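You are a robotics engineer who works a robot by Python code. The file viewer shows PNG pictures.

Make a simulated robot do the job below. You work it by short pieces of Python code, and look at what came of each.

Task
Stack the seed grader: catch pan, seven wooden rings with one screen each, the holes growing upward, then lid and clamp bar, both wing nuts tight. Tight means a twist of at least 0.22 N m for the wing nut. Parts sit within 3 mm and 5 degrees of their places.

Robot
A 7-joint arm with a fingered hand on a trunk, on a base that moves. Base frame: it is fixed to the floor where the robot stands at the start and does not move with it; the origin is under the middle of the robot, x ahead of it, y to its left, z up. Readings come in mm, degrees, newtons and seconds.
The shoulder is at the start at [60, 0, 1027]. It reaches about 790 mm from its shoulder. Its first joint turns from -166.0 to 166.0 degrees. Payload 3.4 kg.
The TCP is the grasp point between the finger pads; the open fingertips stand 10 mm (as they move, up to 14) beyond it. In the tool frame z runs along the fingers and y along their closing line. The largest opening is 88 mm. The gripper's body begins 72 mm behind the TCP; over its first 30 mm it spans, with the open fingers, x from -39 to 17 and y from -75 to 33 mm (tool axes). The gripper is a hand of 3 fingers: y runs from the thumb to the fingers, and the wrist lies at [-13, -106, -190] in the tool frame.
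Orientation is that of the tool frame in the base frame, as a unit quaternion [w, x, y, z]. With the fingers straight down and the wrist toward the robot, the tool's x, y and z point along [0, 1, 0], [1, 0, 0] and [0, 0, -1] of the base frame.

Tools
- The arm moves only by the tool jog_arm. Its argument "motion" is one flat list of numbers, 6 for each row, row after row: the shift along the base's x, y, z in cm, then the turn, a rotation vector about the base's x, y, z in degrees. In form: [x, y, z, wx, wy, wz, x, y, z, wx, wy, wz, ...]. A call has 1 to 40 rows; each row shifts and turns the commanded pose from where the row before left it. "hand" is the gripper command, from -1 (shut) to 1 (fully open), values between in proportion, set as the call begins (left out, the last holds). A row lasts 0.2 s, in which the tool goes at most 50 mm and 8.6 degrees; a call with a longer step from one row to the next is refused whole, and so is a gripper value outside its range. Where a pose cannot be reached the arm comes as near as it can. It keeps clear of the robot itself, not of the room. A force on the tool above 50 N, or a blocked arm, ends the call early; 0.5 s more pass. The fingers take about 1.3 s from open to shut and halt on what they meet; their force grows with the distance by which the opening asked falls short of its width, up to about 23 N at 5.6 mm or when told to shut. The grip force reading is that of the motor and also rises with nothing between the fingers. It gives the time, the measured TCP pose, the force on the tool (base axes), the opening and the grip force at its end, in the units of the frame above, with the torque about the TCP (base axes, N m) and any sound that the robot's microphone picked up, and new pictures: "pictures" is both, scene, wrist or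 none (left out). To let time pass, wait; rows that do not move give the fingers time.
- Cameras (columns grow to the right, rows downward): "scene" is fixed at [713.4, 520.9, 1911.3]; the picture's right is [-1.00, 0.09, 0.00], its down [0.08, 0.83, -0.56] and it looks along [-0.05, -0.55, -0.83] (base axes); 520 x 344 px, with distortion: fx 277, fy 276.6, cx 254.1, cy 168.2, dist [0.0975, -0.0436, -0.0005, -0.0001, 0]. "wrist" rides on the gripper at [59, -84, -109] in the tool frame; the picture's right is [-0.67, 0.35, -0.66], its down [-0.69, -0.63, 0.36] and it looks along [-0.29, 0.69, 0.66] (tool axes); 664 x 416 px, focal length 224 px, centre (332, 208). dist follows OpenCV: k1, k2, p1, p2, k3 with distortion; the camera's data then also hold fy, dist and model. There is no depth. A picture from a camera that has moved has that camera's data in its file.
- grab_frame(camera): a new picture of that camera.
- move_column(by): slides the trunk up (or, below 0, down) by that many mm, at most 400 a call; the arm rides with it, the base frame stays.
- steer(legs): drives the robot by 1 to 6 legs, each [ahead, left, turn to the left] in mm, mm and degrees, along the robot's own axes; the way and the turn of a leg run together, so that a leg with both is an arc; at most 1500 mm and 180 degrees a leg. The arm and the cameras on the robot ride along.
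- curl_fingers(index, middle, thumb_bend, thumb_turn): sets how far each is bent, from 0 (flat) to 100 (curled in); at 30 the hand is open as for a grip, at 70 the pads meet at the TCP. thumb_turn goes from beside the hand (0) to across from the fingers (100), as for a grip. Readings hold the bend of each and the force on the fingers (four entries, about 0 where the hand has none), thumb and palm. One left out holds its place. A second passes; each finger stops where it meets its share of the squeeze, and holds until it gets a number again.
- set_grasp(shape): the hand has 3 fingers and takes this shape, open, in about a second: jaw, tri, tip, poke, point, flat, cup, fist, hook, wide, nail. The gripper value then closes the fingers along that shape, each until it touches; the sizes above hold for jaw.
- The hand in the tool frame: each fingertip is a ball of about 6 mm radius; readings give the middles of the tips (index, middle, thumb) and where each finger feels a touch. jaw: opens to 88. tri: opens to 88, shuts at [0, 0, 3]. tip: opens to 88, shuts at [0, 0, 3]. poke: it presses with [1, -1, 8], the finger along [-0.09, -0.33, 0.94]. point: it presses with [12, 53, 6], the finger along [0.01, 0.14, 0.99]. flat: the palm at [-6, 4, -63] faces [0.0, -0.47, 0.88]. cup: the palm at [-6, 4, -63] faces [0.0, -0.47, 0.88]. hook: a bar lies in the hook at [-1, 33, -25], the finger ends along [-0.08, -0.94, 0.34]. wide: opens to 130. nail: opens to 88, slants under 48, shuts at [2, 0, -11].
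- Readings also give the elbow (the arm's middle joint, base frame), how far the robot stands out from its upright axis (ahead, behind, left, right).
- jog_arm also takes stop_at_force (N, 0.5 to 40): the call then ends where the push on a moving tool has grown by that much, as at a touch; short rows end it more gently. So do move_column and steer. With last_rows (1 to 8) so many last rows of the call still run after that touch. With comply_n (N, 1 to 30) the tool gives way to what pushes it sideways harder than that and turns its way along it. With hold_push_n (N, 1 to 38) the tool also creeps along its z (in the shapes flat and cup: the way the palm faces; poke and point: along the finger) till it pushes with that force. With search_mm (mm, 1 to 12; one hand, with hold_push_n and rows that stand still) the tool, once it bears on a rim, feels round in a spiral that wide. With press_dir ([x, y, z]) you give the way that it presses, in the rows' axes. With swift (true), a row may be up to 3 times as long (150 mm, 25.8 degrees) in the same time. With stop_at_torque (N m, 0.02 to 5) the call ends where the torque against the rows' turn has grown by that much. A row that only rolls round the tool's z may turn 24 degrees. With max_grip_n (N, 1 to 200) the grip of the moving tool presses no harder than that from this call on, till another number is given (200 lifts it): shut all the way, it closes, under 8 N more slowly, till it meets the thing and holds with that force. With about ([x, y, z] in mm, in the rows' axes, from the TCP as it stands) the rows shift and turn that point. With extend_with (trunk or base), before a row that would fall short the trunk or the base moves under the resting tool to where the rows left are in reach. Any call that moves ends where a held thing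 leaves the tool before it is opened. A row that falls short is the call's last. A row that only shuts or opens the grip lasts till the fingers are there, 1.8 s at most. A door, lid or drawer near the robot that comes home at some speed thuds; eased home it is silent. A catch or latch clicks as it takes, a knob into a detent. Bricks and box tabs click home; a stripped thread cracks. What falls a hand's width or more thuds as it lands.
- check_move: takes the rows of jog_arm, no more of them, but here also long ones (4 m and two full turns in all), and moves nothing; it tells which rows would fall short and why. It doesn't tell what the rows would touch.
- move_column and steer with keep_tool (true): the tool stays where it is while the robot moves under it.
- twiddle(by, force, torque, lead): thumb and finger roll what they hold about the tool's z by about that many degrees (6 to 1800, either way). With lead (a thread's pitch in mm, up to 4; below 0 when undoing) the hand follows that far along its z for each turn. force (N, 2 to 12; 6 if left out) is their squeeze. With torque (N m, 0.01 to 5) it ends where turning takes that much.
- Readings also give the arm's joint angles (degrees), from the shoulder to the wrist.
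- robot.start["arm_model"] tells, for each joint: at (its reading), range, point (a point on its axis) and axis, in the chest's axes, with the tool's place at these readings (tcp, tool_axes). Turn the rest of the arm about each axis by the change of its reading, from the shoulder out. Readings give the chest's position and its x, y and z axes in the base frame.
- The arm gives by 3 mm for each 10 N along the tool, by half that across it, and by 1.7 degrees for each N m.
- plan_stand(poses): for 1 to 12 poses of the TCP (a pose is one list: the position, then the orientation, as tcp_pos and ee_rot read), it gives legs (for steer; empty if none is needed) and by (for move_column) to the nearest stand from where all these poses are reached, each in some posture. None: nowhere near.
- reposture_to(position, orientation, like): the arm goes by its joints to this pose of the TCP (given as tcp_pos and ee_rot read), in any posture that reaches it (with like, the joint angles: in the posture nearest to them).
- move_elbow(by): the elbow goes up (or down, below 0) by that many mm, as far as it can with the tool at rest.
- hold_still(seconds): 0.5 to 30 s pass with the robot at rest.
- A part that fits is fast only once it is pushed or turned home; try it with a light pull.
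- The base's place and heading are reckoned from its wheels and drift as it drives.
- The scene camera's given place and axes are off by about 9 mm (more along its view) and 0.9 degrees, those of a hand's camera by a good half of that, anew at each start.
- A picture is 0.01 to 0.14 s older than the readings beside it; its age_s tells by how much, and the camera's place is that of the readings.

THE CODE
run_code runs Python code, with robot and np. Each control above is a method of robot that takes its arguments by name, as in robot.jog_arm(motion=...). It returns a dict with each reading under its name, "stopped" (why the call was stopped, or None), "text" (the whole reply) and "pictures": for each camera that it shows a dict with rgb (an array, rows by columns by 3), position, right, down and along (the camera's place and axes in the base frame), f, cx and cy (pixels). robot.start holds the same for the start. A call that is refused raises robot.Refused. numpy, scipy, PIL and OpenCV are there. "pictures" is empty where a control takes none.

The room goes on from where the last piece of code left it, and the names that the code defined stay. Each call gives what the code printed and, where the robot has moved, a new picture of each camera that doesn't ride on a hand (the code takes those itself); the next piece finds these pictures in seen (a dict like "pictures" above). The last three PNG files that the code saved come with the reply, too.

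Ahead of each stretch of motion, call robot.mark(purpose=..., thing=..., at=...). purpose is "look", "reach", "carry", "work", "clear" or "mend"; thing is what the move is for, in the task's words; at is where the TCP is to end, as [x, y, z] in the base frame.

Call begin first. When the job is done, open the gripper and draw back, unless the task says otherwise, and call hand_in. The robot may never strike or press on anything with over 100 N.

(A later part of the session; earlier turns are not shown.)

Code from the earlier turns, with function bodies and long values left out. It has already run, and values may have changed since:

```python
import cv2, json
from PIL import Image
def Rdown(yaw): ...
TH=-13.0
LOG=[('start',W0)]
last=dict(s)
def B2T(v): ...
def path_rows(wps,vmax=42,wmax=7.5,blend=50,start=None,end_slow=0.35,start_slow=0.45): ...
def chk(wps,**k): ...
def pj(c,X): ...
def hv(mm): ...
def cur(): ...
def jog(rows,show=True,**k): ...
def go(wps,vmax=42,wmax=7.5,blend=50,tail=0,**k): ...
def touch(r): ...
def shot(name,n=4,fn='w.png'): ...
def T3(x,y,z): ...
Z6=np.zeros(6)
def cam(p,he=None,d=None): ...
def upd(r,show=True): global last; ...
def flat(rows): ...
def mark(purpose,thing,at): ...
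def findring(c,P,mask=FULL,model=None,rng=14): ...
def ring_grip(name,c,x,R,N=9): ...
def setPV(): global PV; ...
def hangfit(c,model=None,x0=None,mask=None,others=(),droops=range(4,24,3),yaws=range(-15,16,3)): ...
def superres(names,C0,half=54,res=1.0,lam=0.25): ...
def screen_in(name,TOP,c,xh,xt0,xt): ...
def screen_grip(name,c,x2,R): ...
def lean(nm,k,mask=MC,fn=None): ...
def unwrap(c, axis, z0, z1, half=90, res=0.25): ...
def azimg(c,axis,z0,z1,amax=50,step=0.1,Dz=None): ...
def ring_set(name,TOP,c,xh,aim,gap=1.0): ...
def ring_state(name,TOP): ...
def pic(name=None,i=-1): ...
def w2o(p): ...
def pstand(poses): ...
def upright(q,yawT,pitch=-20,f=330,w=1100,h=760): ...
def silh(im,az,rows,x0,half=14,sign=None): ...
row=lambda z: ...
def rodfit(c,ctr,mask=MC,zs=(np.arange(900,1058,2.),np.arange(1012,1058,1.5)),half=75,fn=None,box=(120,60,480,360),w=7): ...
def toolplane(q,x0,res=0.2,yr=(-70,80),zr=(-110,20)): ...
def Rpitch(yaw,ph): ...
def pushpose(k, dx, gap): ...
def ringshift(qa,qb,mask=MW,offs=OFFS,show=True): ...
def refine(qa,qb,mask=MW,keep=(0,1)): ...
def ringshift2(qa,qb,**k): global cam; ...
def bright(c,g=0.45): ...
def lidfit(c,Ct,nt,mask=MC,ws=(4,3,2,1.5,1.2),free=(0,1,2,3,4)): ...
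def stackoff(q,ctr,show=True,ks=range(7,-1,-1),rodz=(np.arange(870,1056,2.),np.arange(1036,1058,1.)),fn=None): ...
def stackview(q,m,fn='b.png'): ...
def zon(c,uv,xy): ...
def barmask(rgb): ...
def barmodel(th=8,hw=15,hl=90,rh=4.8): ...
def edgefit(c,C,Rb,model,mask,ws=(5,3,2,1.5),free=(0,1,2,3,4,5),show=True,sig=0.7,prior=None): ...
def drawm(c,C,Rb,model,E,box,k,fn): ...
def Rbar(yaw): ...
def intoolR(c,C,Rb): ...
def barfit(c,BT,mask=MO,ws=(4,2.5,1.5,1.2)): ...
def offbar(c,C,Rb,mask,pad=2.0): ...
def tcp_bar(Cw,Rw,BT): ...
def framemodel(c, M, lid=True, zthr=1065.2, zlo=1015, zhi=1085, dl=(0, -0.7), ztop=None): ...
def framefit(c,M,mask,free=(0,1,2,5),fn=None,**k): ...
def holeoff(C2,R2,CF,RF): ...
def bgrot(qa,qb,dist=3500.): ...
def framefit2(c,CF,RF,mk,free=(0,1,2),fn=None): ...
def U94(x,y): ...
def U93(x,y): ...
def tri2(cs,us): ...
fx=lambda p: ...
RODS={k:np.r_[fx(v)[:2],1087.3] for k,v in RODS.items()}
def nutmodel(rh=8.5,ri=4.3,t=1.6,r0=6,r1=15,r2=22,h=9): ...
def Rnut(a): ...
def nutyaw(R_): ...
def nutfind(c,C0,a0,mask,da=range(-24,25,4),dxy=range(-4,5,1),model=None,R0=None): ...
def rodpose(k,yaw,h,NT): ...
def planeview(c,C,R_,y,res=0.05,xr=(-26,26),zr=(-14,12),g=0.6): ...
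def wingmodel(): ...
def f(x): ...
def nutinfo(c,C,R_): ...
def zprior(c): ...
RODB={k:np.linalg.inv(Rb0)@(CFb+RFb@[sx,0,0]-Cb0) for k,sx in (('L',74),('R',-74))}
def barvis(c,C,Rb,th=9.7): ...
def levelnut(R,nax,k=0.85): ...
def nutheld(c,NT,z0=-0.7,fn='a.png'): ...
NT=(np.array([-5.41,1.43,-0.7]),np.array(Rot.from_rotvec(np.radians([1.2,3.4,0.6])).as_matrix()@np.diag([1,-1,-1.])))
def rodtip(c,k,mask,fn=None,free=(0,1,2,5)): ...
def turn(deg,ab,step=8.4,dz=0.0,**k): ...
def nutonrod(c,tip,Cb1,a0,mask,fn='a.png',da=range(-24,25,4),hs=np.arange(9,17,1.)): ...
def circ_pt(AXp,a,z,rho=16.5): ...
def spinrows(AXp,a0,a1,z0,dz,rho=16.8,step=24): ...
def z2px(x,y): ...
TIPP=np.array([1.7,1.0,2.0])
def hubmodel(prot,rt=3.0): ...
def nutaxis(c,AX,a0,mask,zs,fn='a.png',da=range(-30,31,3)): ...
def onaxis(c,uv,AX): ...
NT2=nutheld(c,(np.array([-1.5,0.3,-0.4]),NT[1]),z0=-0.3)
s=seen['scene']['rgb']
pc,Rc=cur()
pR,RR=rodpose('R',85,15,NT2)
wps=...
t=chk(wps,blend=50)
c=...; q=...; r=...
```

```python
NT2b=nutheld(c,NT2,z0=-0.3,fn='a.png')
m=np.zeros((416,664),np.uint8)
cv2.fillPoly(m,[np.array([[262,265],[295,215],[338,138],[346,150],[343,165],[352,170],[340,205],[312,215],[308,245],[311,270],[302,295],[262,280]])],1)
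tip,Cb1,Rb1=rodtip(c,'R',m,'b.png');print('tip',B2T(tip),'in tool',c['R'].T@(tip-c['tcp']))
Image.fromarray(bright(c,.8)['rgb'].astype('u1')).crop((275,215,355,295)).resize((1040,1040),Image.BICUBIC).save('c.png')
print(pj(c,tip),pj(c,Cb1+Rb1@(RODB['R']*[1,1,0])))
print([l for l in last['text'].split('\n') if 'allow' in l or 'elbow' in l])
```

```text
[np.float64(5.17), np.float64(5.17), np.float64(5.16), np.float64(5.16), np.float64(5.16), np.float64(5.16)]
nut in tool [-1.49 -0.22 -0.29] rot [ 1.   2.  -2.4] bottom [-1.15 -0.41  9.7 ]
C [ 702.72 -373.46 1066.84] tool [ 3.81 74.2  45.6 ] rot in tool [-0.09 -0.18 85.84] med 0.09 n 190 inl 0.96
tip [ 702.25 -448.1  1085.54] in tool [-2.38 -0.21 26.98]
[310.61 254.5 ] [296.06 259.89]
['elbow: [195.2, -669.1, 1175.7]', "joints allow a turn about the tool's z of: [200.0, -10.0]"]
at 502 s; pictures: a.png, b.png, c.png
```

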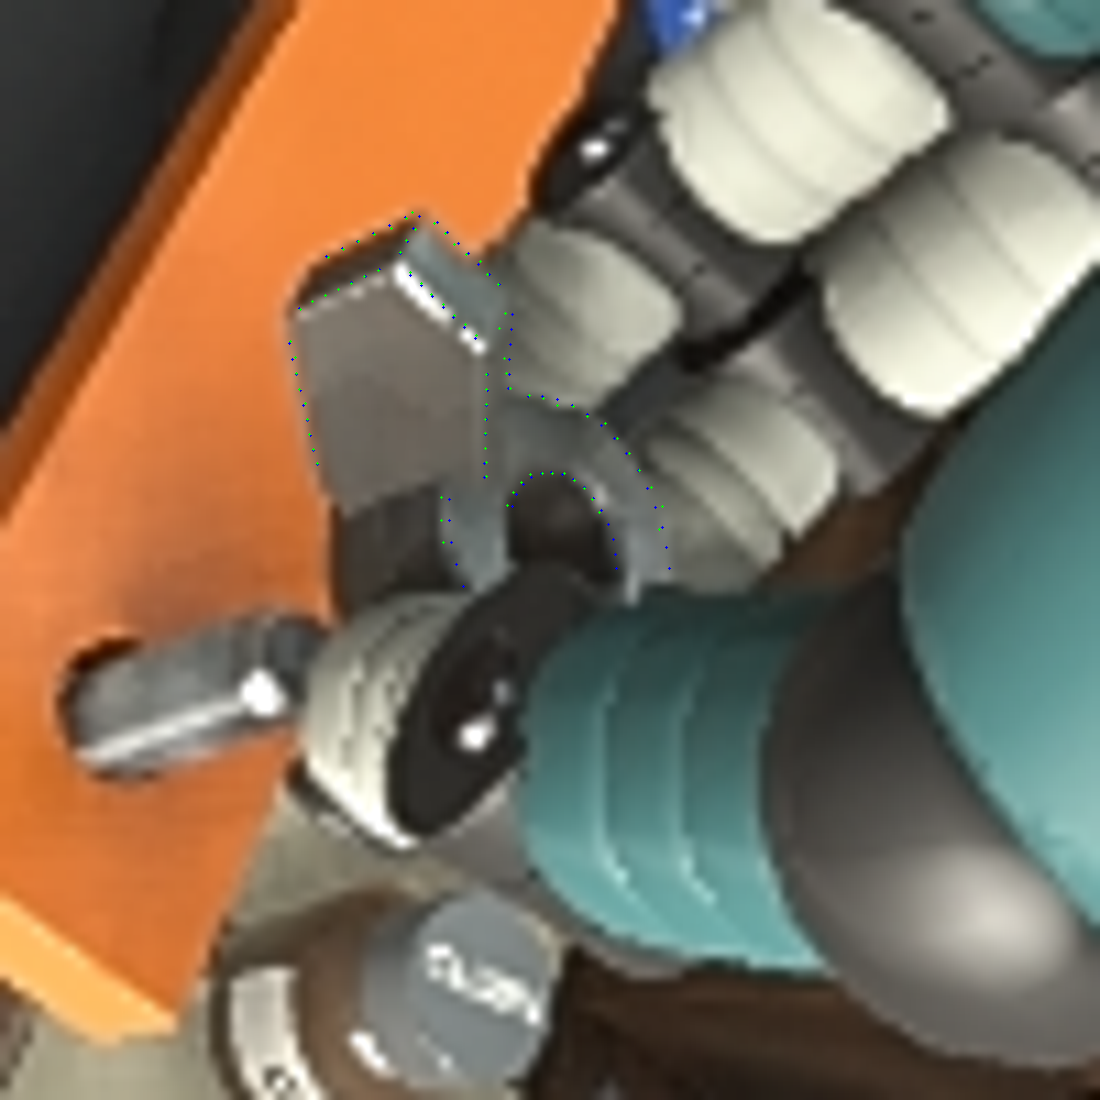

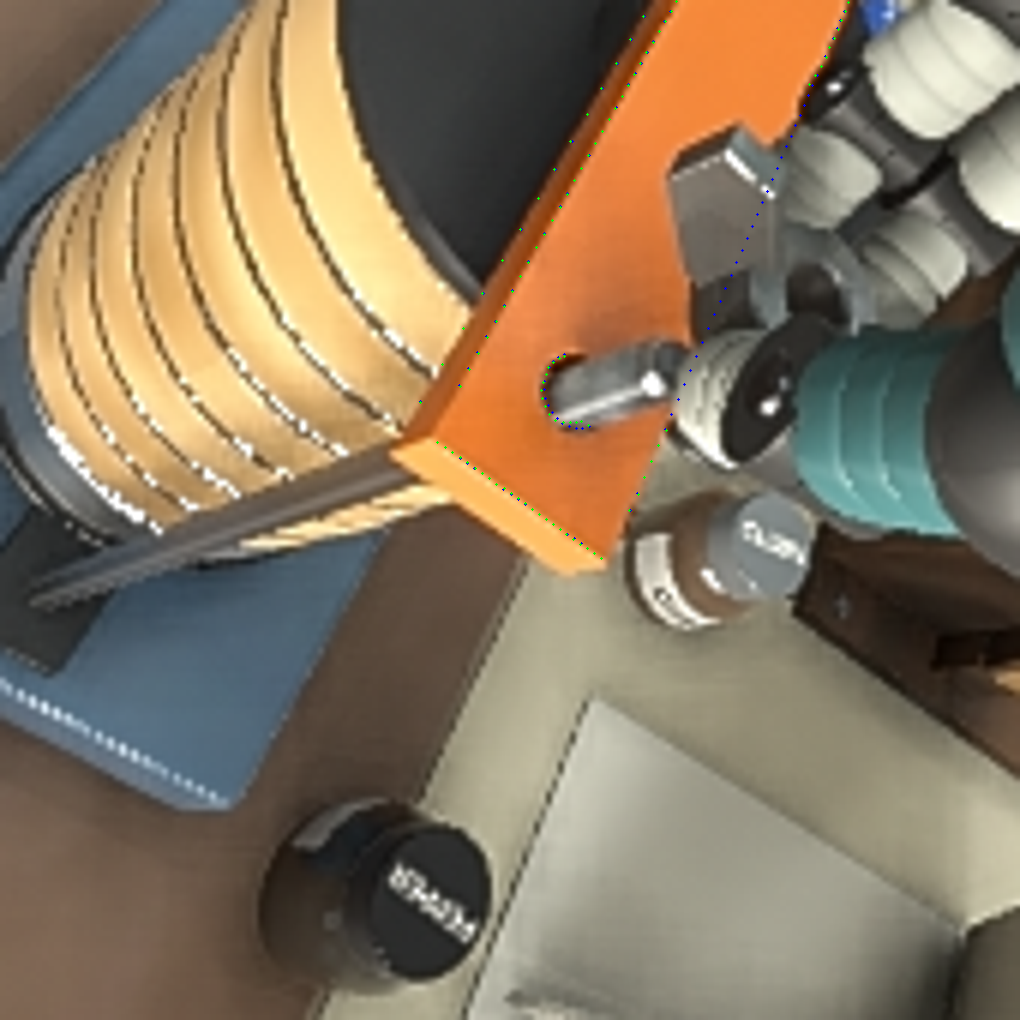

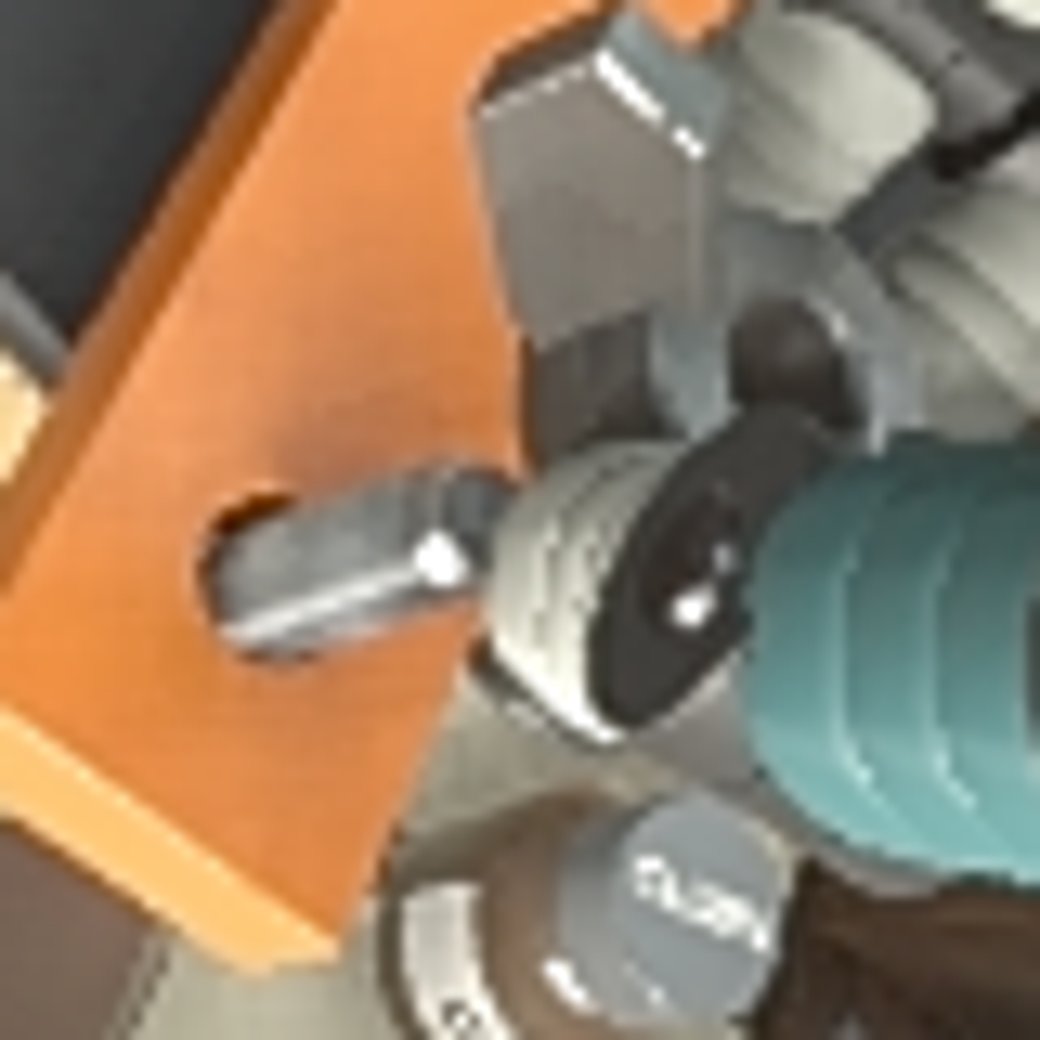

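```python
pc,Rc=cur()
rodw=pc+Rc@np.array([-2.1,-0.55,26.3])
Rn=levelnut(Rc,NT2b[1][:,2],k=0.6)
NB2=NT2b[0]-10*NT2b[1][:,2]
p1=rodw+[0,0,5]-Rn@NB2
mark('carry','wing nut',p1-[0,0,18.5])
rows=path_rows([(p1,Rn)],vmax=5)
rows+=[np.r_[0,0,-0.25,0,0,0]]*7+[np.r_[0,0,-0.15,0,0,0]]*3
print(np.array(rows).round(2)[:5],B2T(rodw),B2T(p1))
r=jog(rows,stop_at_force=2.5);touch(r);print(r['text'].split('\n')[-1])
q=shot('nut2_on');c=cam(q)
Image.fromarray(bright(c,.8)['rgb'].astype('u1')).crop((285,200,375,290)).resize((1080,1080),Image.BICUBIC).save('c.png')
```

```text
[[ 0.01 -0.01 -0.22  0.05 -0.25  0.  ]
 [ 0.02 -0.02 -0.42  0.09 -0.48  0.  ]
 [ 0.02 -0.01 -0.35  0.07 -0.4   0.  ]
 [ 0.01 -0.01 -0.17  0.04 -0.2   0.  ]
 [ 0.    0.   -0.25  0.    0.    0.  ]] [ 702.36 -448.41 1085.97] [ 701.04 -447.99 1100.65]
t 505.4 tcpT [ 701.8 -446.6 1082.6] F [0.8, -0.6, -0.2] T [0.04, -0.01, -0.02] w 9.4 gf 11.1 stop stopped in row 14: the force on the tool changed by as much as was asked; the commanded pose now lies on the row's line, as far along as the tool got []
{'bend': [67.0, 68.0, 64.0, 100.0], 'finger forces': [7.6, 6.5, 0.0, 0.1, 11.3, 0.0], 'fingertips': [[5.9, 8.6, 3.1], [-9.1, 8.2, 3.2], [0.4, -13.7, 3.1]], 'touch': [[4.0, 5.7, 3.1], [-5.7, 5.5, 4.9], [1.1, -10.5, 2.8]]}
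stopped in row 14: the force on the tool changed by as much as was asked; the commanded pose now lies on the row's line, as far along as the tool got
at 505 s; pictures: scene, w.png, c.png
```

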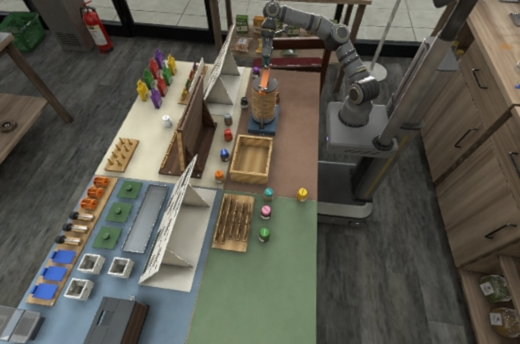

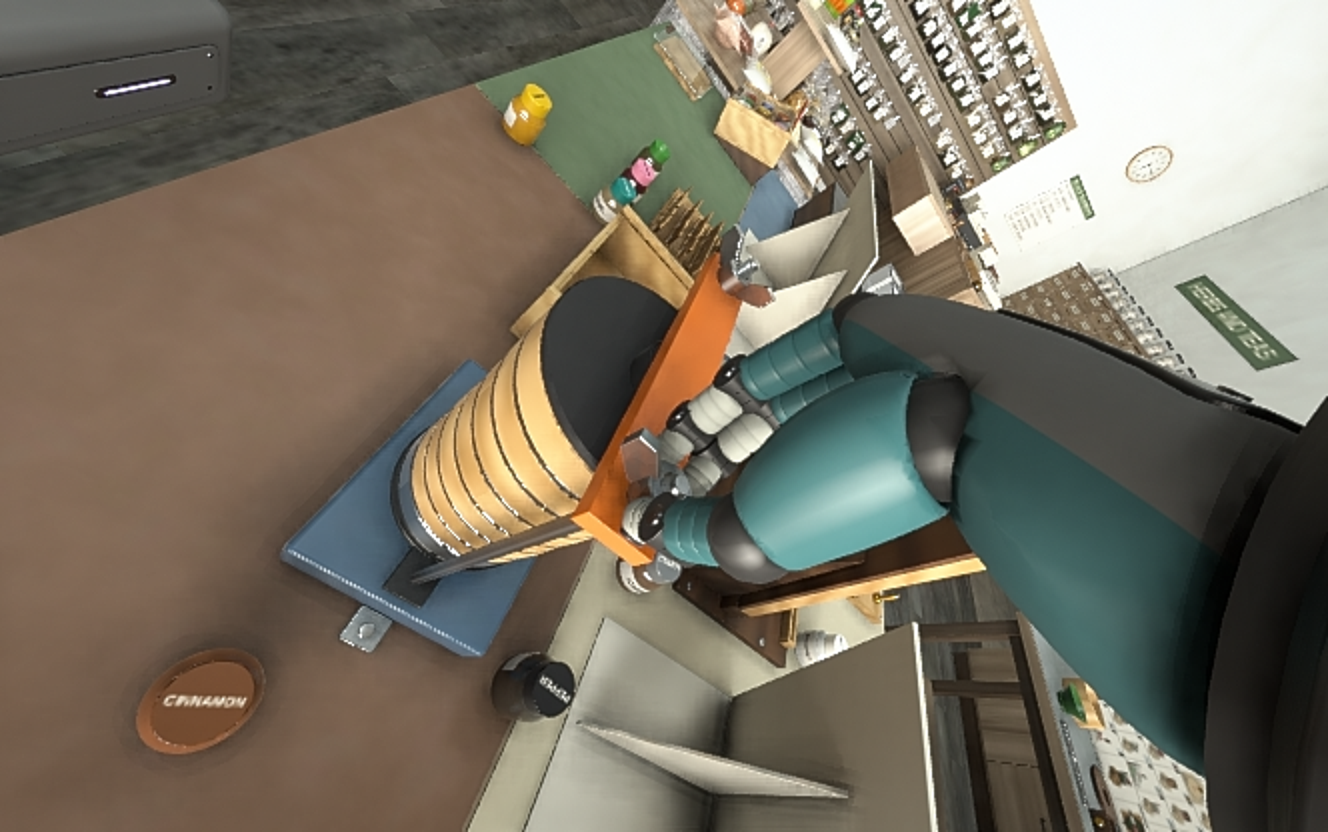

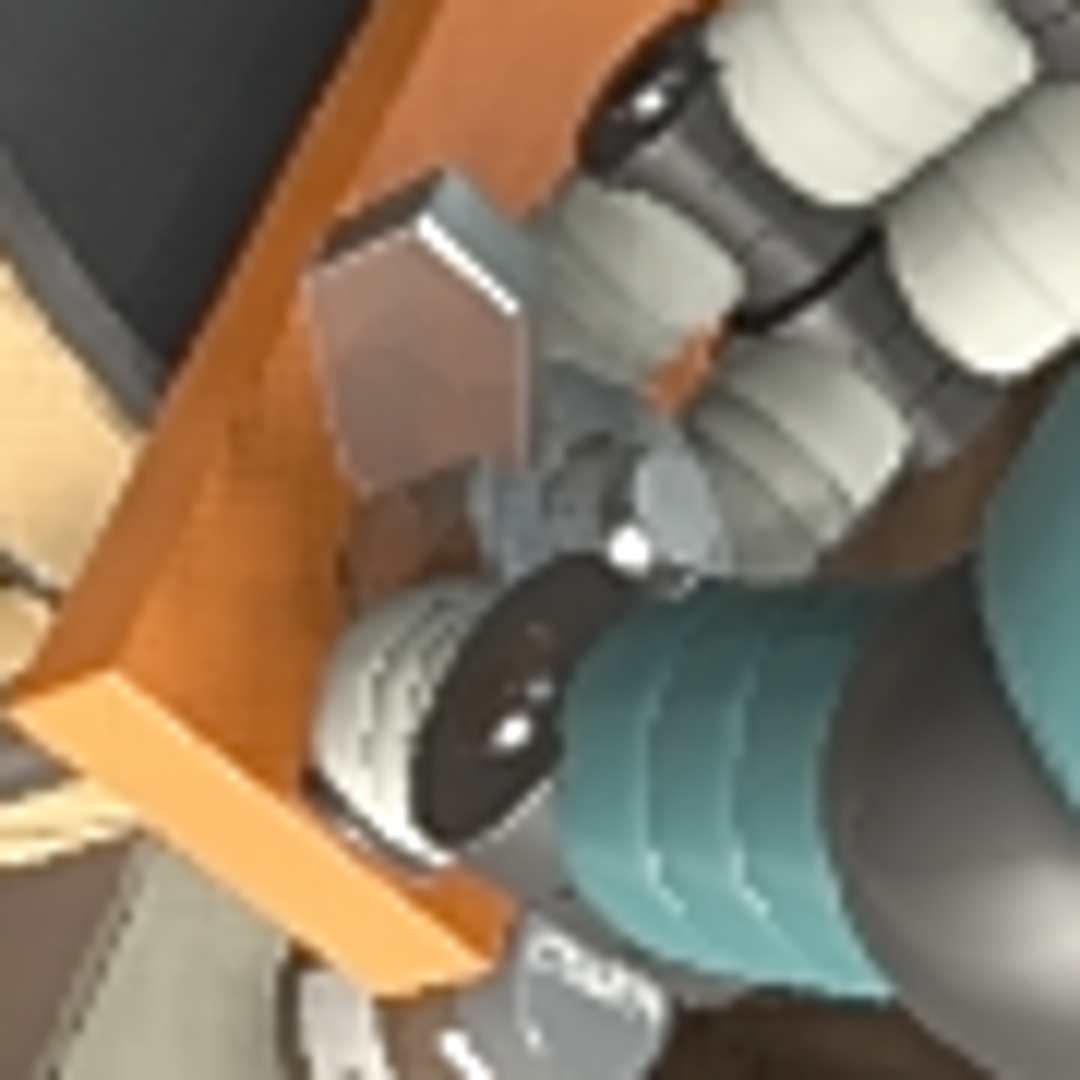

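```python
print(robot.check_move(motion=flat([np.r_[0,0,0,0,0,-8.4]]*21))['text'])
NT2c=nutheld(c,NT2b,z0=-0.3,fn='a.png')
print(last['joint angles'],[l for l in last['text'].split('\n') if 'allow' in l or 'elbow' in l])
```

```text
every row is in reach
fingertips at the last pose, as now bent (base frame): [[493.0, -655.0, 1079.0], [479.0, -651.0, 1079.0], [494.0, -632.0, 1079.0]]
[np.float64(4.79), np.float64(4.78), np.float64(4.78), np.float64(4.76), np.float64(4.76), np.float64(4.75)]
nut in tool [-0.87  0.5  -0.3 ] rot [ 7.   0.6 -6.8] bottom [-0.84 -0.73  9.62]
[-122.5, -57.2, -90.2, 58.8, -24.5, 95.0, -71.9] ['elbow: [175.7, -685.7, 1166.9]', "joints allow a turn about the tool's z of: [210.0, -20.0]"]
at 505 s; pictures: scene, a.png
```

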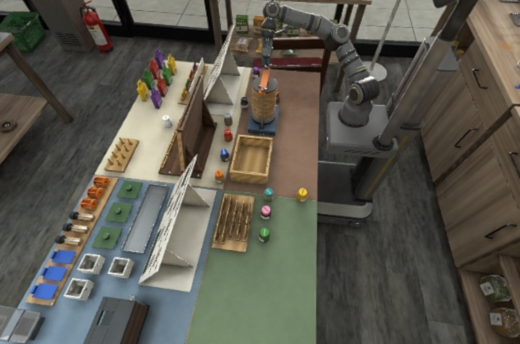

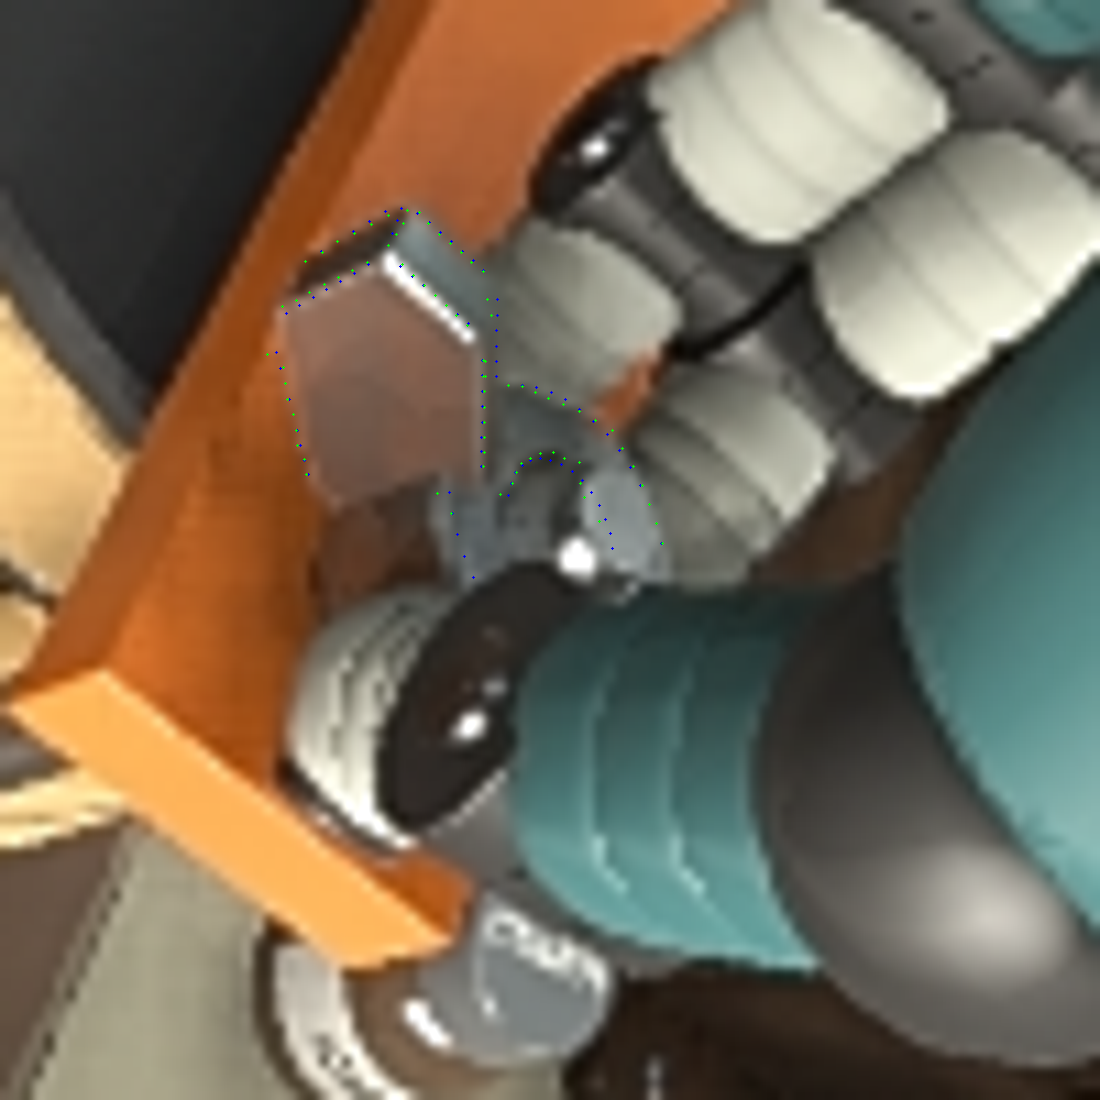

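```python
pc,Rc=cur();ab=Rc@np.array([-0.9,-0.3,4.0]);ab[2]=0
mark('work','wing nut',pc+2*ab)
r=turn(-168,ab,hold_push_n=2.5,stop_at_torque=0.25)
q=shot('nut2_t1');c=cam(q)
Image.fromarray(bright(c,.8)['rgb'].astype('u1')).crop((285,200,375,290)).resize((1080,1080),Image.BICUBIC).save('c.png')
```

```text
t 509.9 tcpT [ 702.  -449.3 1080. ] F [-0.4, -3.1, 0.9] T [-0.01, 0.01, 0.03] w 10.0 gf 10.9 stop None []
{'bend': [66.0, 67.0, 63.0, 100.0], 'finger forces': [8.6, 7.0, 0.0, 0.0, 9.6, 0.0], 'fingertips': [[5.4, 10.1, 4.0], [-9.5, 9.4, 4.2], [1.3, -13.4, 1.7]], 'touch': [[3.8, 7.0, 4.3], [-7.9, 6.5, 2.5], [0.1, -8.6, 2.1]]}
['joint angles: [-52.4, 34.1, -70.5, 76.7, -4.4, 79.0, 73.2]', "joints allow a turn about the tool's z of: [40.0, -180.0]"]
yaw -83.4
at 510 s; pictures: scene, w.png, c.png
```

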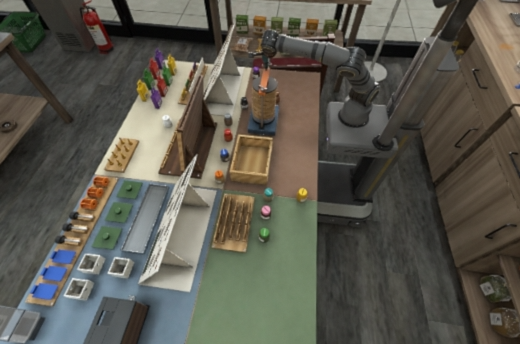

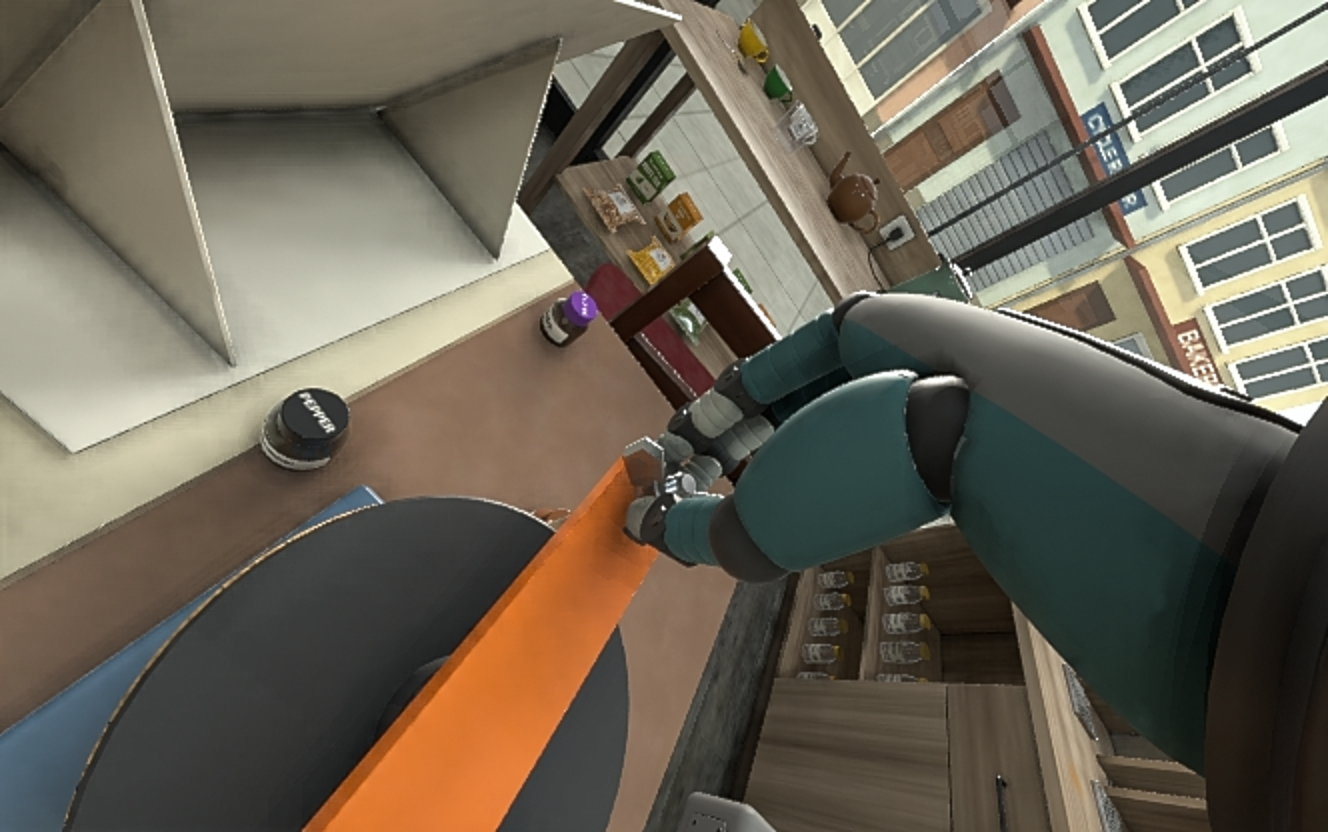

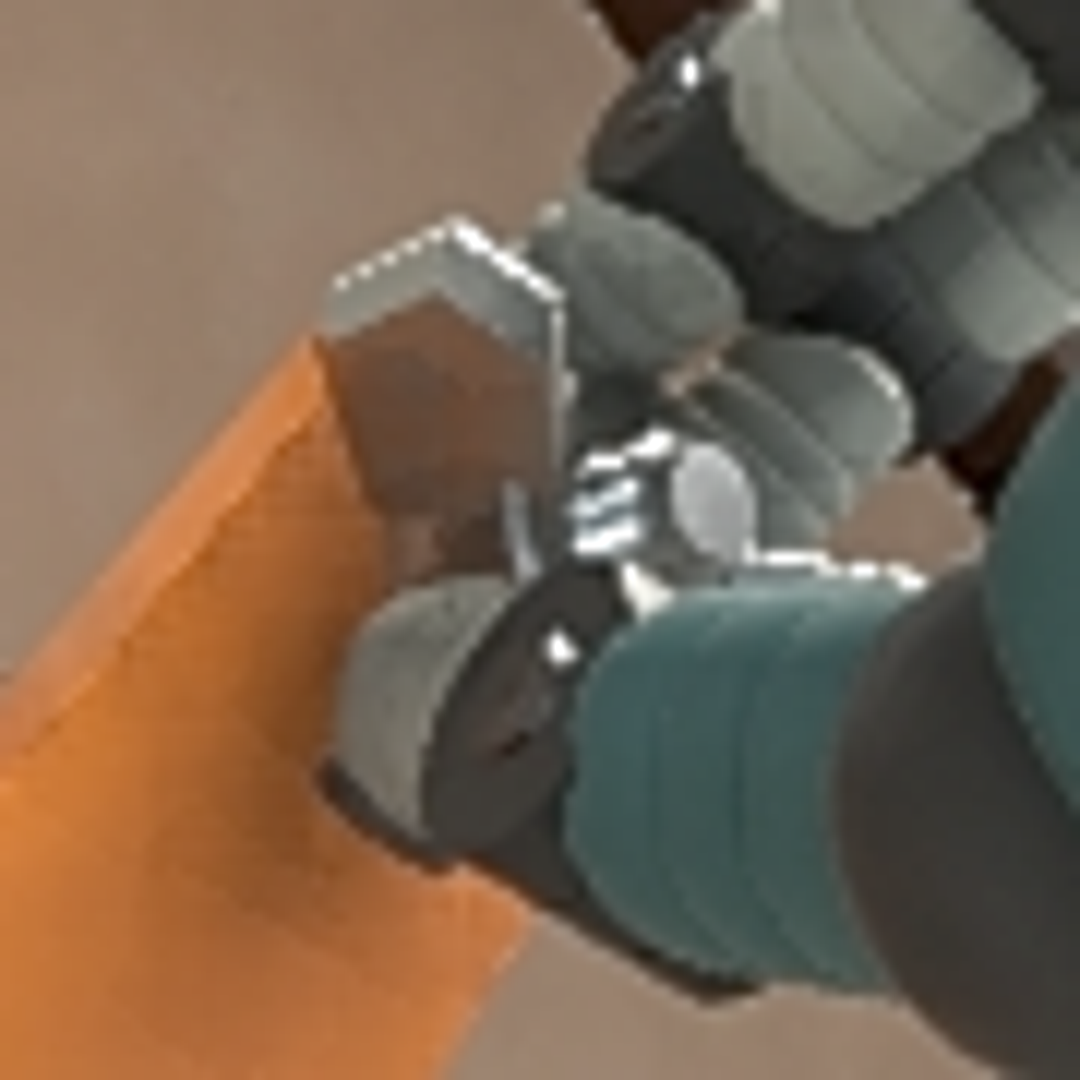

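```python
pc,Rc=cur()
AXR=pc+Rc@np.array([-1.0,-0.2,0]);print(B2T(AXR))
RS=Rdown(TH-83)
def spinrows(AXp,a0,a1,z0,dz,rho=17.3,step=24,R=None):
    R=RS if R is None else R
    n=int(np.ceil(abs(a1-a0)/step));P=[circ_pt(AXp,a,z,rho)-R@TIPP for a,z in zip(np.linspace(a0,a1,n+1),np.linspace(z0,z0+dz,n+1))]
    return P[0],[np.r_[(P[i+1]-P[i])/10,0,0,0] for i in range(n)]
ph=circ_pt(AXR,62,1112,17.3)-RS@TIPP*[1,1,0]
mark('clear','wing nut',ph)
rows=[Z6]*2+path_rows([(pc+[0,0,22],Rc),(ph,RS)],vmax=11,blend=10)
print(np.array(rows).round(2))
r=jog(rows,hand=hv(36),stop_at_force=6);touch(r)
r=upd(robot.set_grasp(shape='poke'));touch(r)
q=shot('poke2');c=cam(q)
Image.fromarray(bright(c,.8)['rgb'].astype('u1')).crop((255,205,375,305)).resize((1200,1000),Image.BICUBIC).save('b.png')
```

```text
[ 700.94 -449.25 1080.01]
[[ 0.    0.    0.    0.    0.    0.  ]
 [ 0.    0.    0.    0.    0.    0.  ]
 [ 0.    0.    0.43  0.    0.    0.  ]
 [ 0.    0.    0.82  0.    0.    0.  ]
 [ 0.11  0.18  0.83  0.   -0.    0.  ]
 [ 0.32  0.53  0.61  0.37 -0.47  0.19]
 [ 0.3   0.49  0.34  0.26 -0.33  0.13]
 [ 0.15  0.25  0.17  0.13 -0.16  0.07]]
t 513.8 tcpT [ 708.6 -432.3 1112.7] F [0.1, 0.1, -0.5] T [0.01, 0.05, 0.02] w 37.3 gf 0.1 stop None []
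{'bend': [54.0, 53.0, 53.0, 100.0], 'finger forces': [0.0, 0.0, 0.0, 0.0, 0.0, 0.0], 'fingertips': [[5.2, 24.6, 3.0], [-9.0, 24.1, 2.6], [0.1, -24.6, 0.9]]}
t 515.4 tcpT [ 708.6 -432.3 1112.7] F [-0.4, 0.5, 0.6] T [-0.01, 0.0, 0.05] w 0.0 gf 0.1 stop None []
{'bend': [67.0, 89.0, 100.0, 94.0], 'finger forces': [0.0, 0.1, 0.0, 0.1, 0.0, 0.0], 'fingertips': [[1.6, 5.0, 4.3], [-8.1, -2.3, -35.0], [9.6, 2.5, -30.9]]}
at 515 s; pictures: scene, w.png, b.png
```

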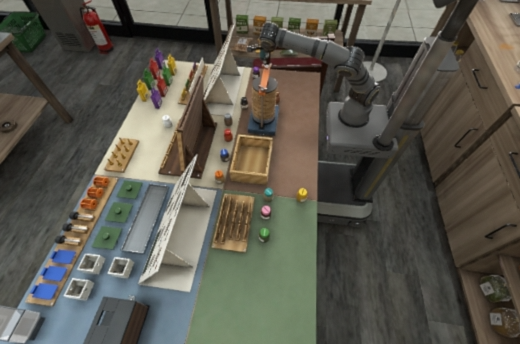

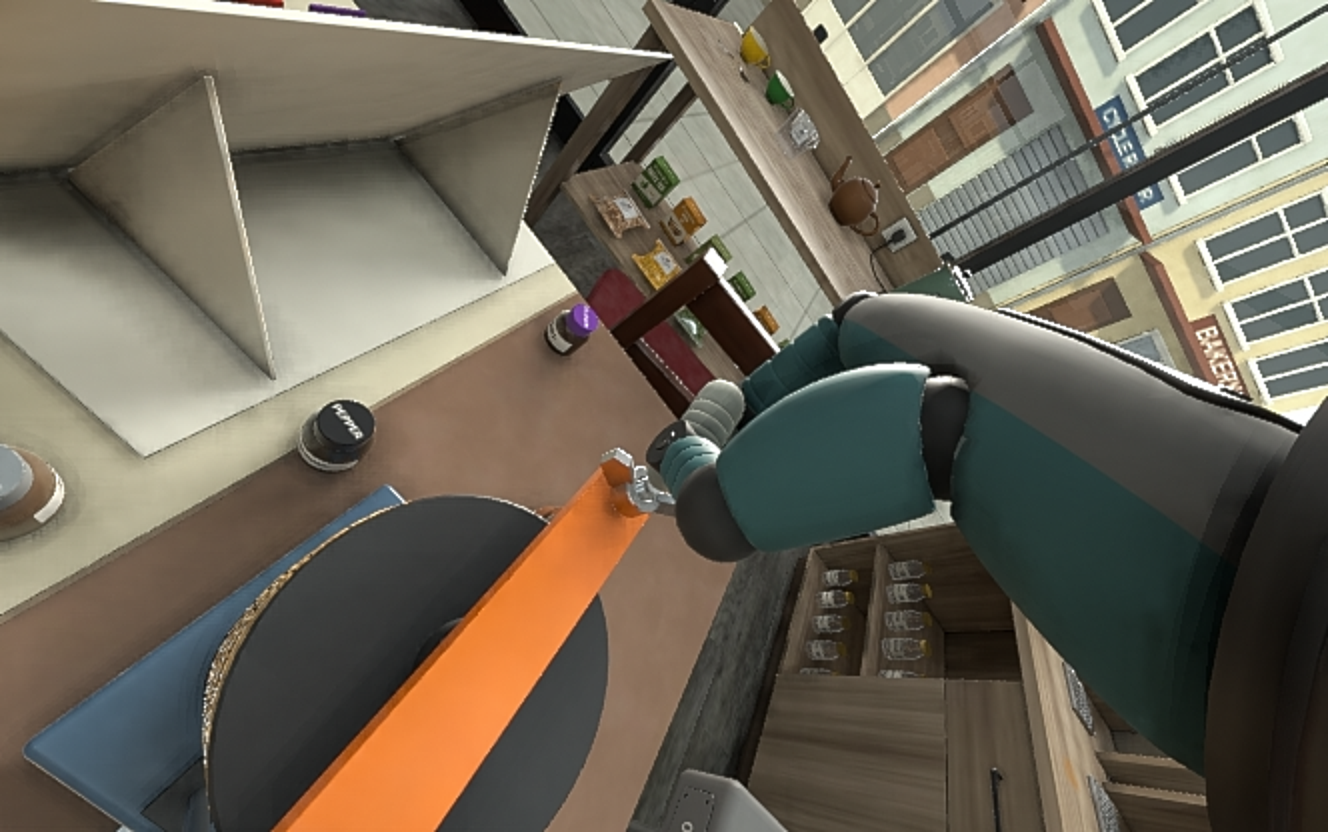

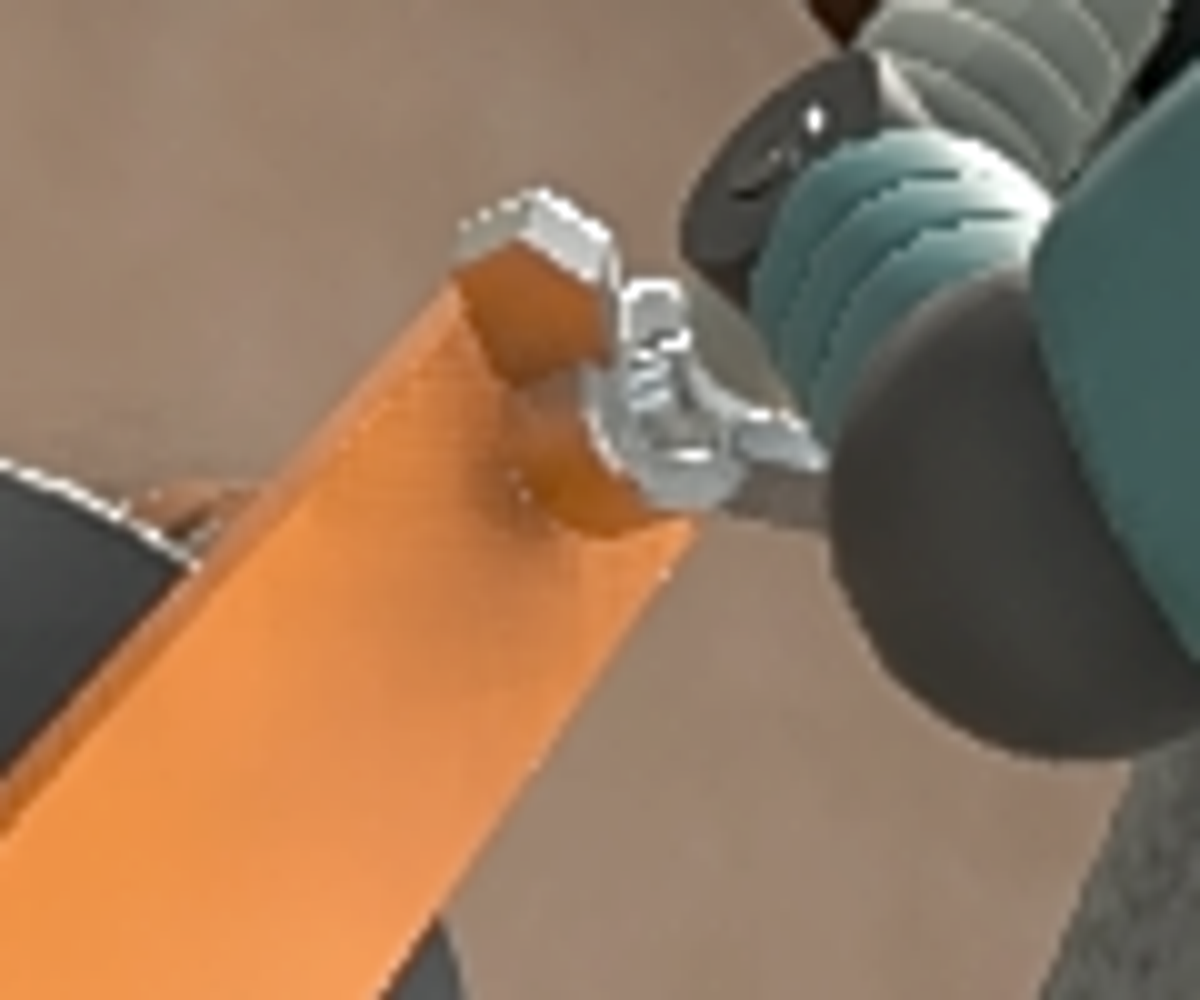

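```python
q=shot('poke2');c=cam(q)
m=np.zeros((416,664),np.uint8)
cv2.fillPoly(m,[np.array([[130,412],[296,226],[302,232],[306,248],[316,261],[328,257],[225,412]])],1)
tip,Cb1,Rb1=rodtip(c,'R',m,'c.png');print('tip',B2T(tip))
mm=np.zeros((416,664),np.uint8);cv2.fillPoly(mm,[np.array([[295,218],[318,218],[324,235],[336,245],[336,265],[295,265]])],1)
for AX in (RODS['R'],AXR,tip): C2,R2=nutaxis(c,AX,10,mm,np.arange(1078,1085.),fn='a.png')
Image.fromarray(bright(c,.8)['rgb'].astype('u1')).crop((285,205,365,285)).resize((1040,1040),Image.BICUBIC).save('b.png')
```

```text
C [ 702.11 -374.8  1067.31] tool [  1.84 -58.19  45.18] rot in tool [ -0.43   0.18 -81.8 ] med 0.10 n 138 inl 0.96
tip [ 701.66 -449.44 1086.02]
hub top on axis [ 702.06 -448.55 1083.7 ] wings 18.2
hub top on axis [ 701.49 -449.52 1082.35] wings 18.5
hub top on axis [ 701.58 -449.41 1082.65] wings 18.7
at 515 s; pictures: c.png, a.png, b.png
```

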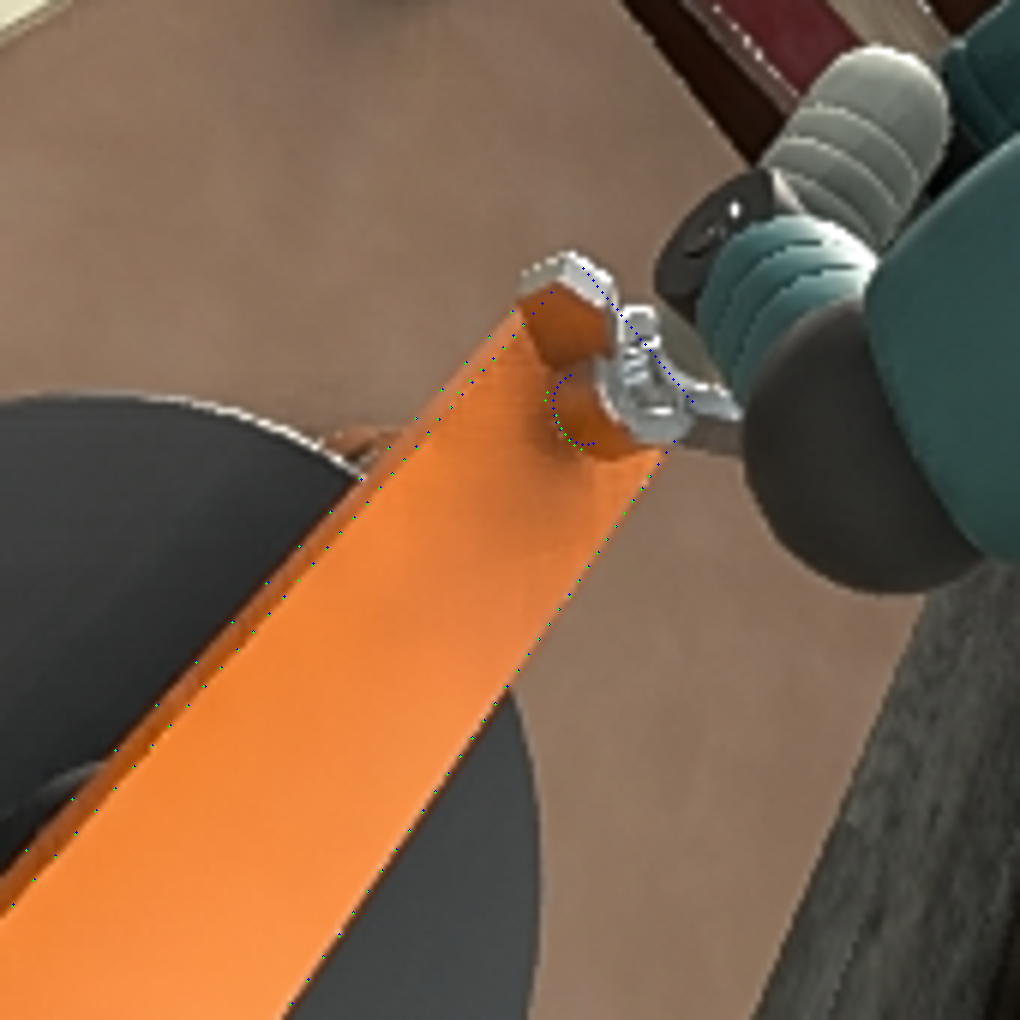

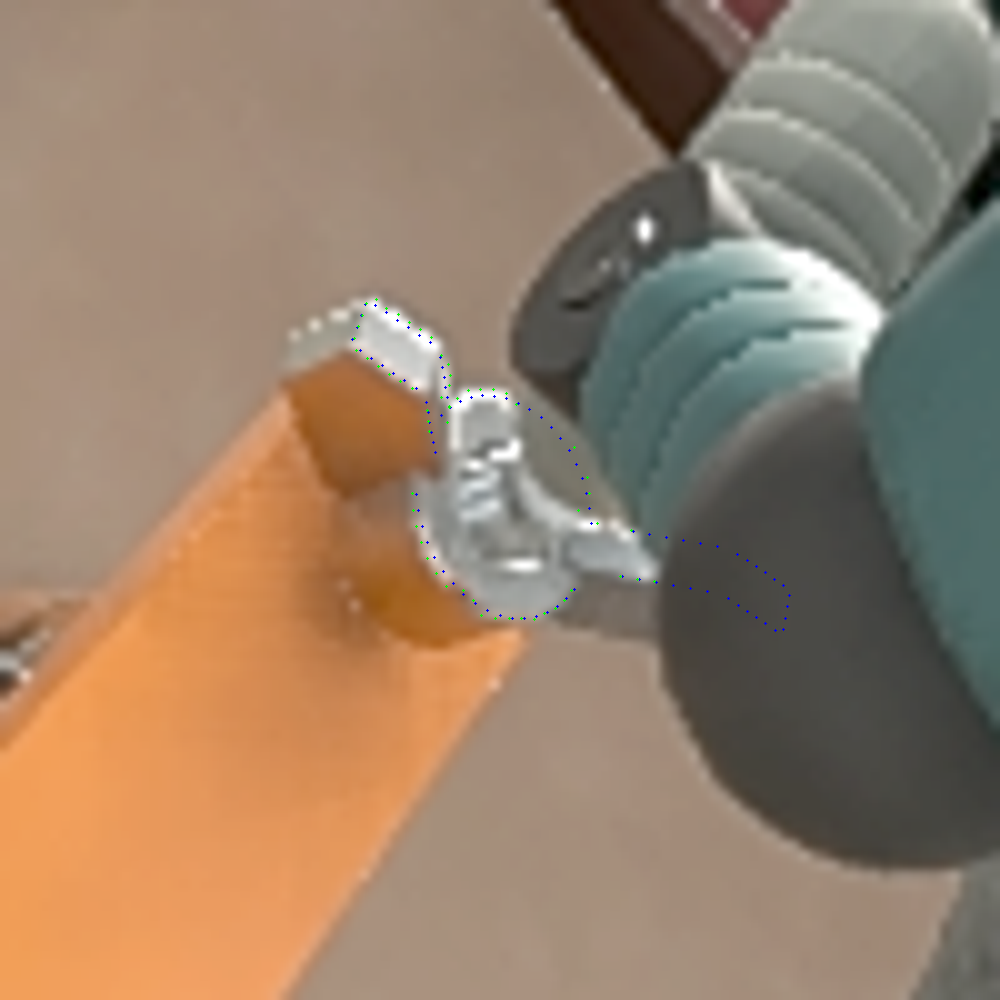

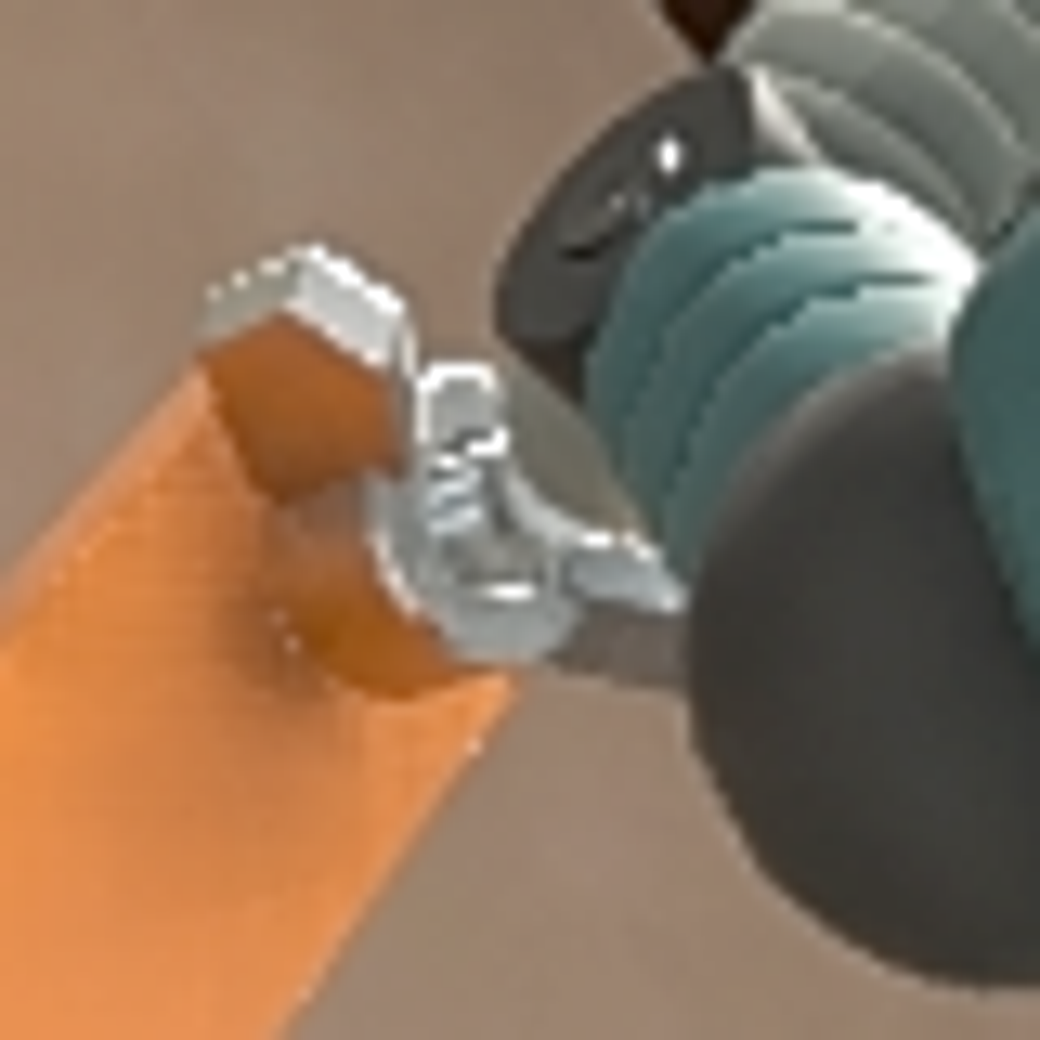

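```python
AXR=T3(701.6,-449.1,1087.3)
p0,rows=spinrows(AXR,60,60-1008,1085.5,-3.4,rho=17.5,step=28)
pc,_=cur();d=p0-pc
pre=[np.r_[d[0]/10,d[1]/10,d[2]/20,0,0,0],np.r_[0,0,d[2]/20,0,0,0]]
print(len(rows),np.array(pre).round(2))
mark('work','wing nut',p0+sum(r_[:3] for r_ in rows)*10)
r=jog(pre+rows+[Z6]*2,stop_at_force=5);touch(r);print(r['text'].split('\n')[-1])
q=shot('spin4');c=cam(q)
Image.fromarray(bright(c,.8)['rgb'].astype('u1')).crop((285,195,385,295)).resize((1000,1000),Image.BICUBIC).save('b.png')
```

```text
36 [[ 0.07 -0.04 -1.24  0.    0.    0.  ]
 [ 0.    0.   -1.24  0.    0.    0.  ]]
t 529.2 tcpT [ 687.2 -437.  1083.9] F [-1.9, -1.4, 1.1] T [0.0, 0.0, -0.03] w 0.0 gf 0.2 stop None []
{'bend': [69.0, 93.0, 100.0, 100.0], 'finger forces': [2.3, 0.0, 0.0, 0.0, 0.1, 0.0], 'fingertips': [[1.1, 2.5, 3.0], [-7.3, -3.7, -39.9], [5.2, -3.2, -35.5]], 'touch': [[6.1, 1.9, -0.5], None, None]}
chest axes: [[0.9781, -0.2081, 0.0005], [0.2081, 0.9781, -0.0004], [-0.0004, 0.0005, 1.0]]
at 529 s; pictures: scene, w.png, b.png
```

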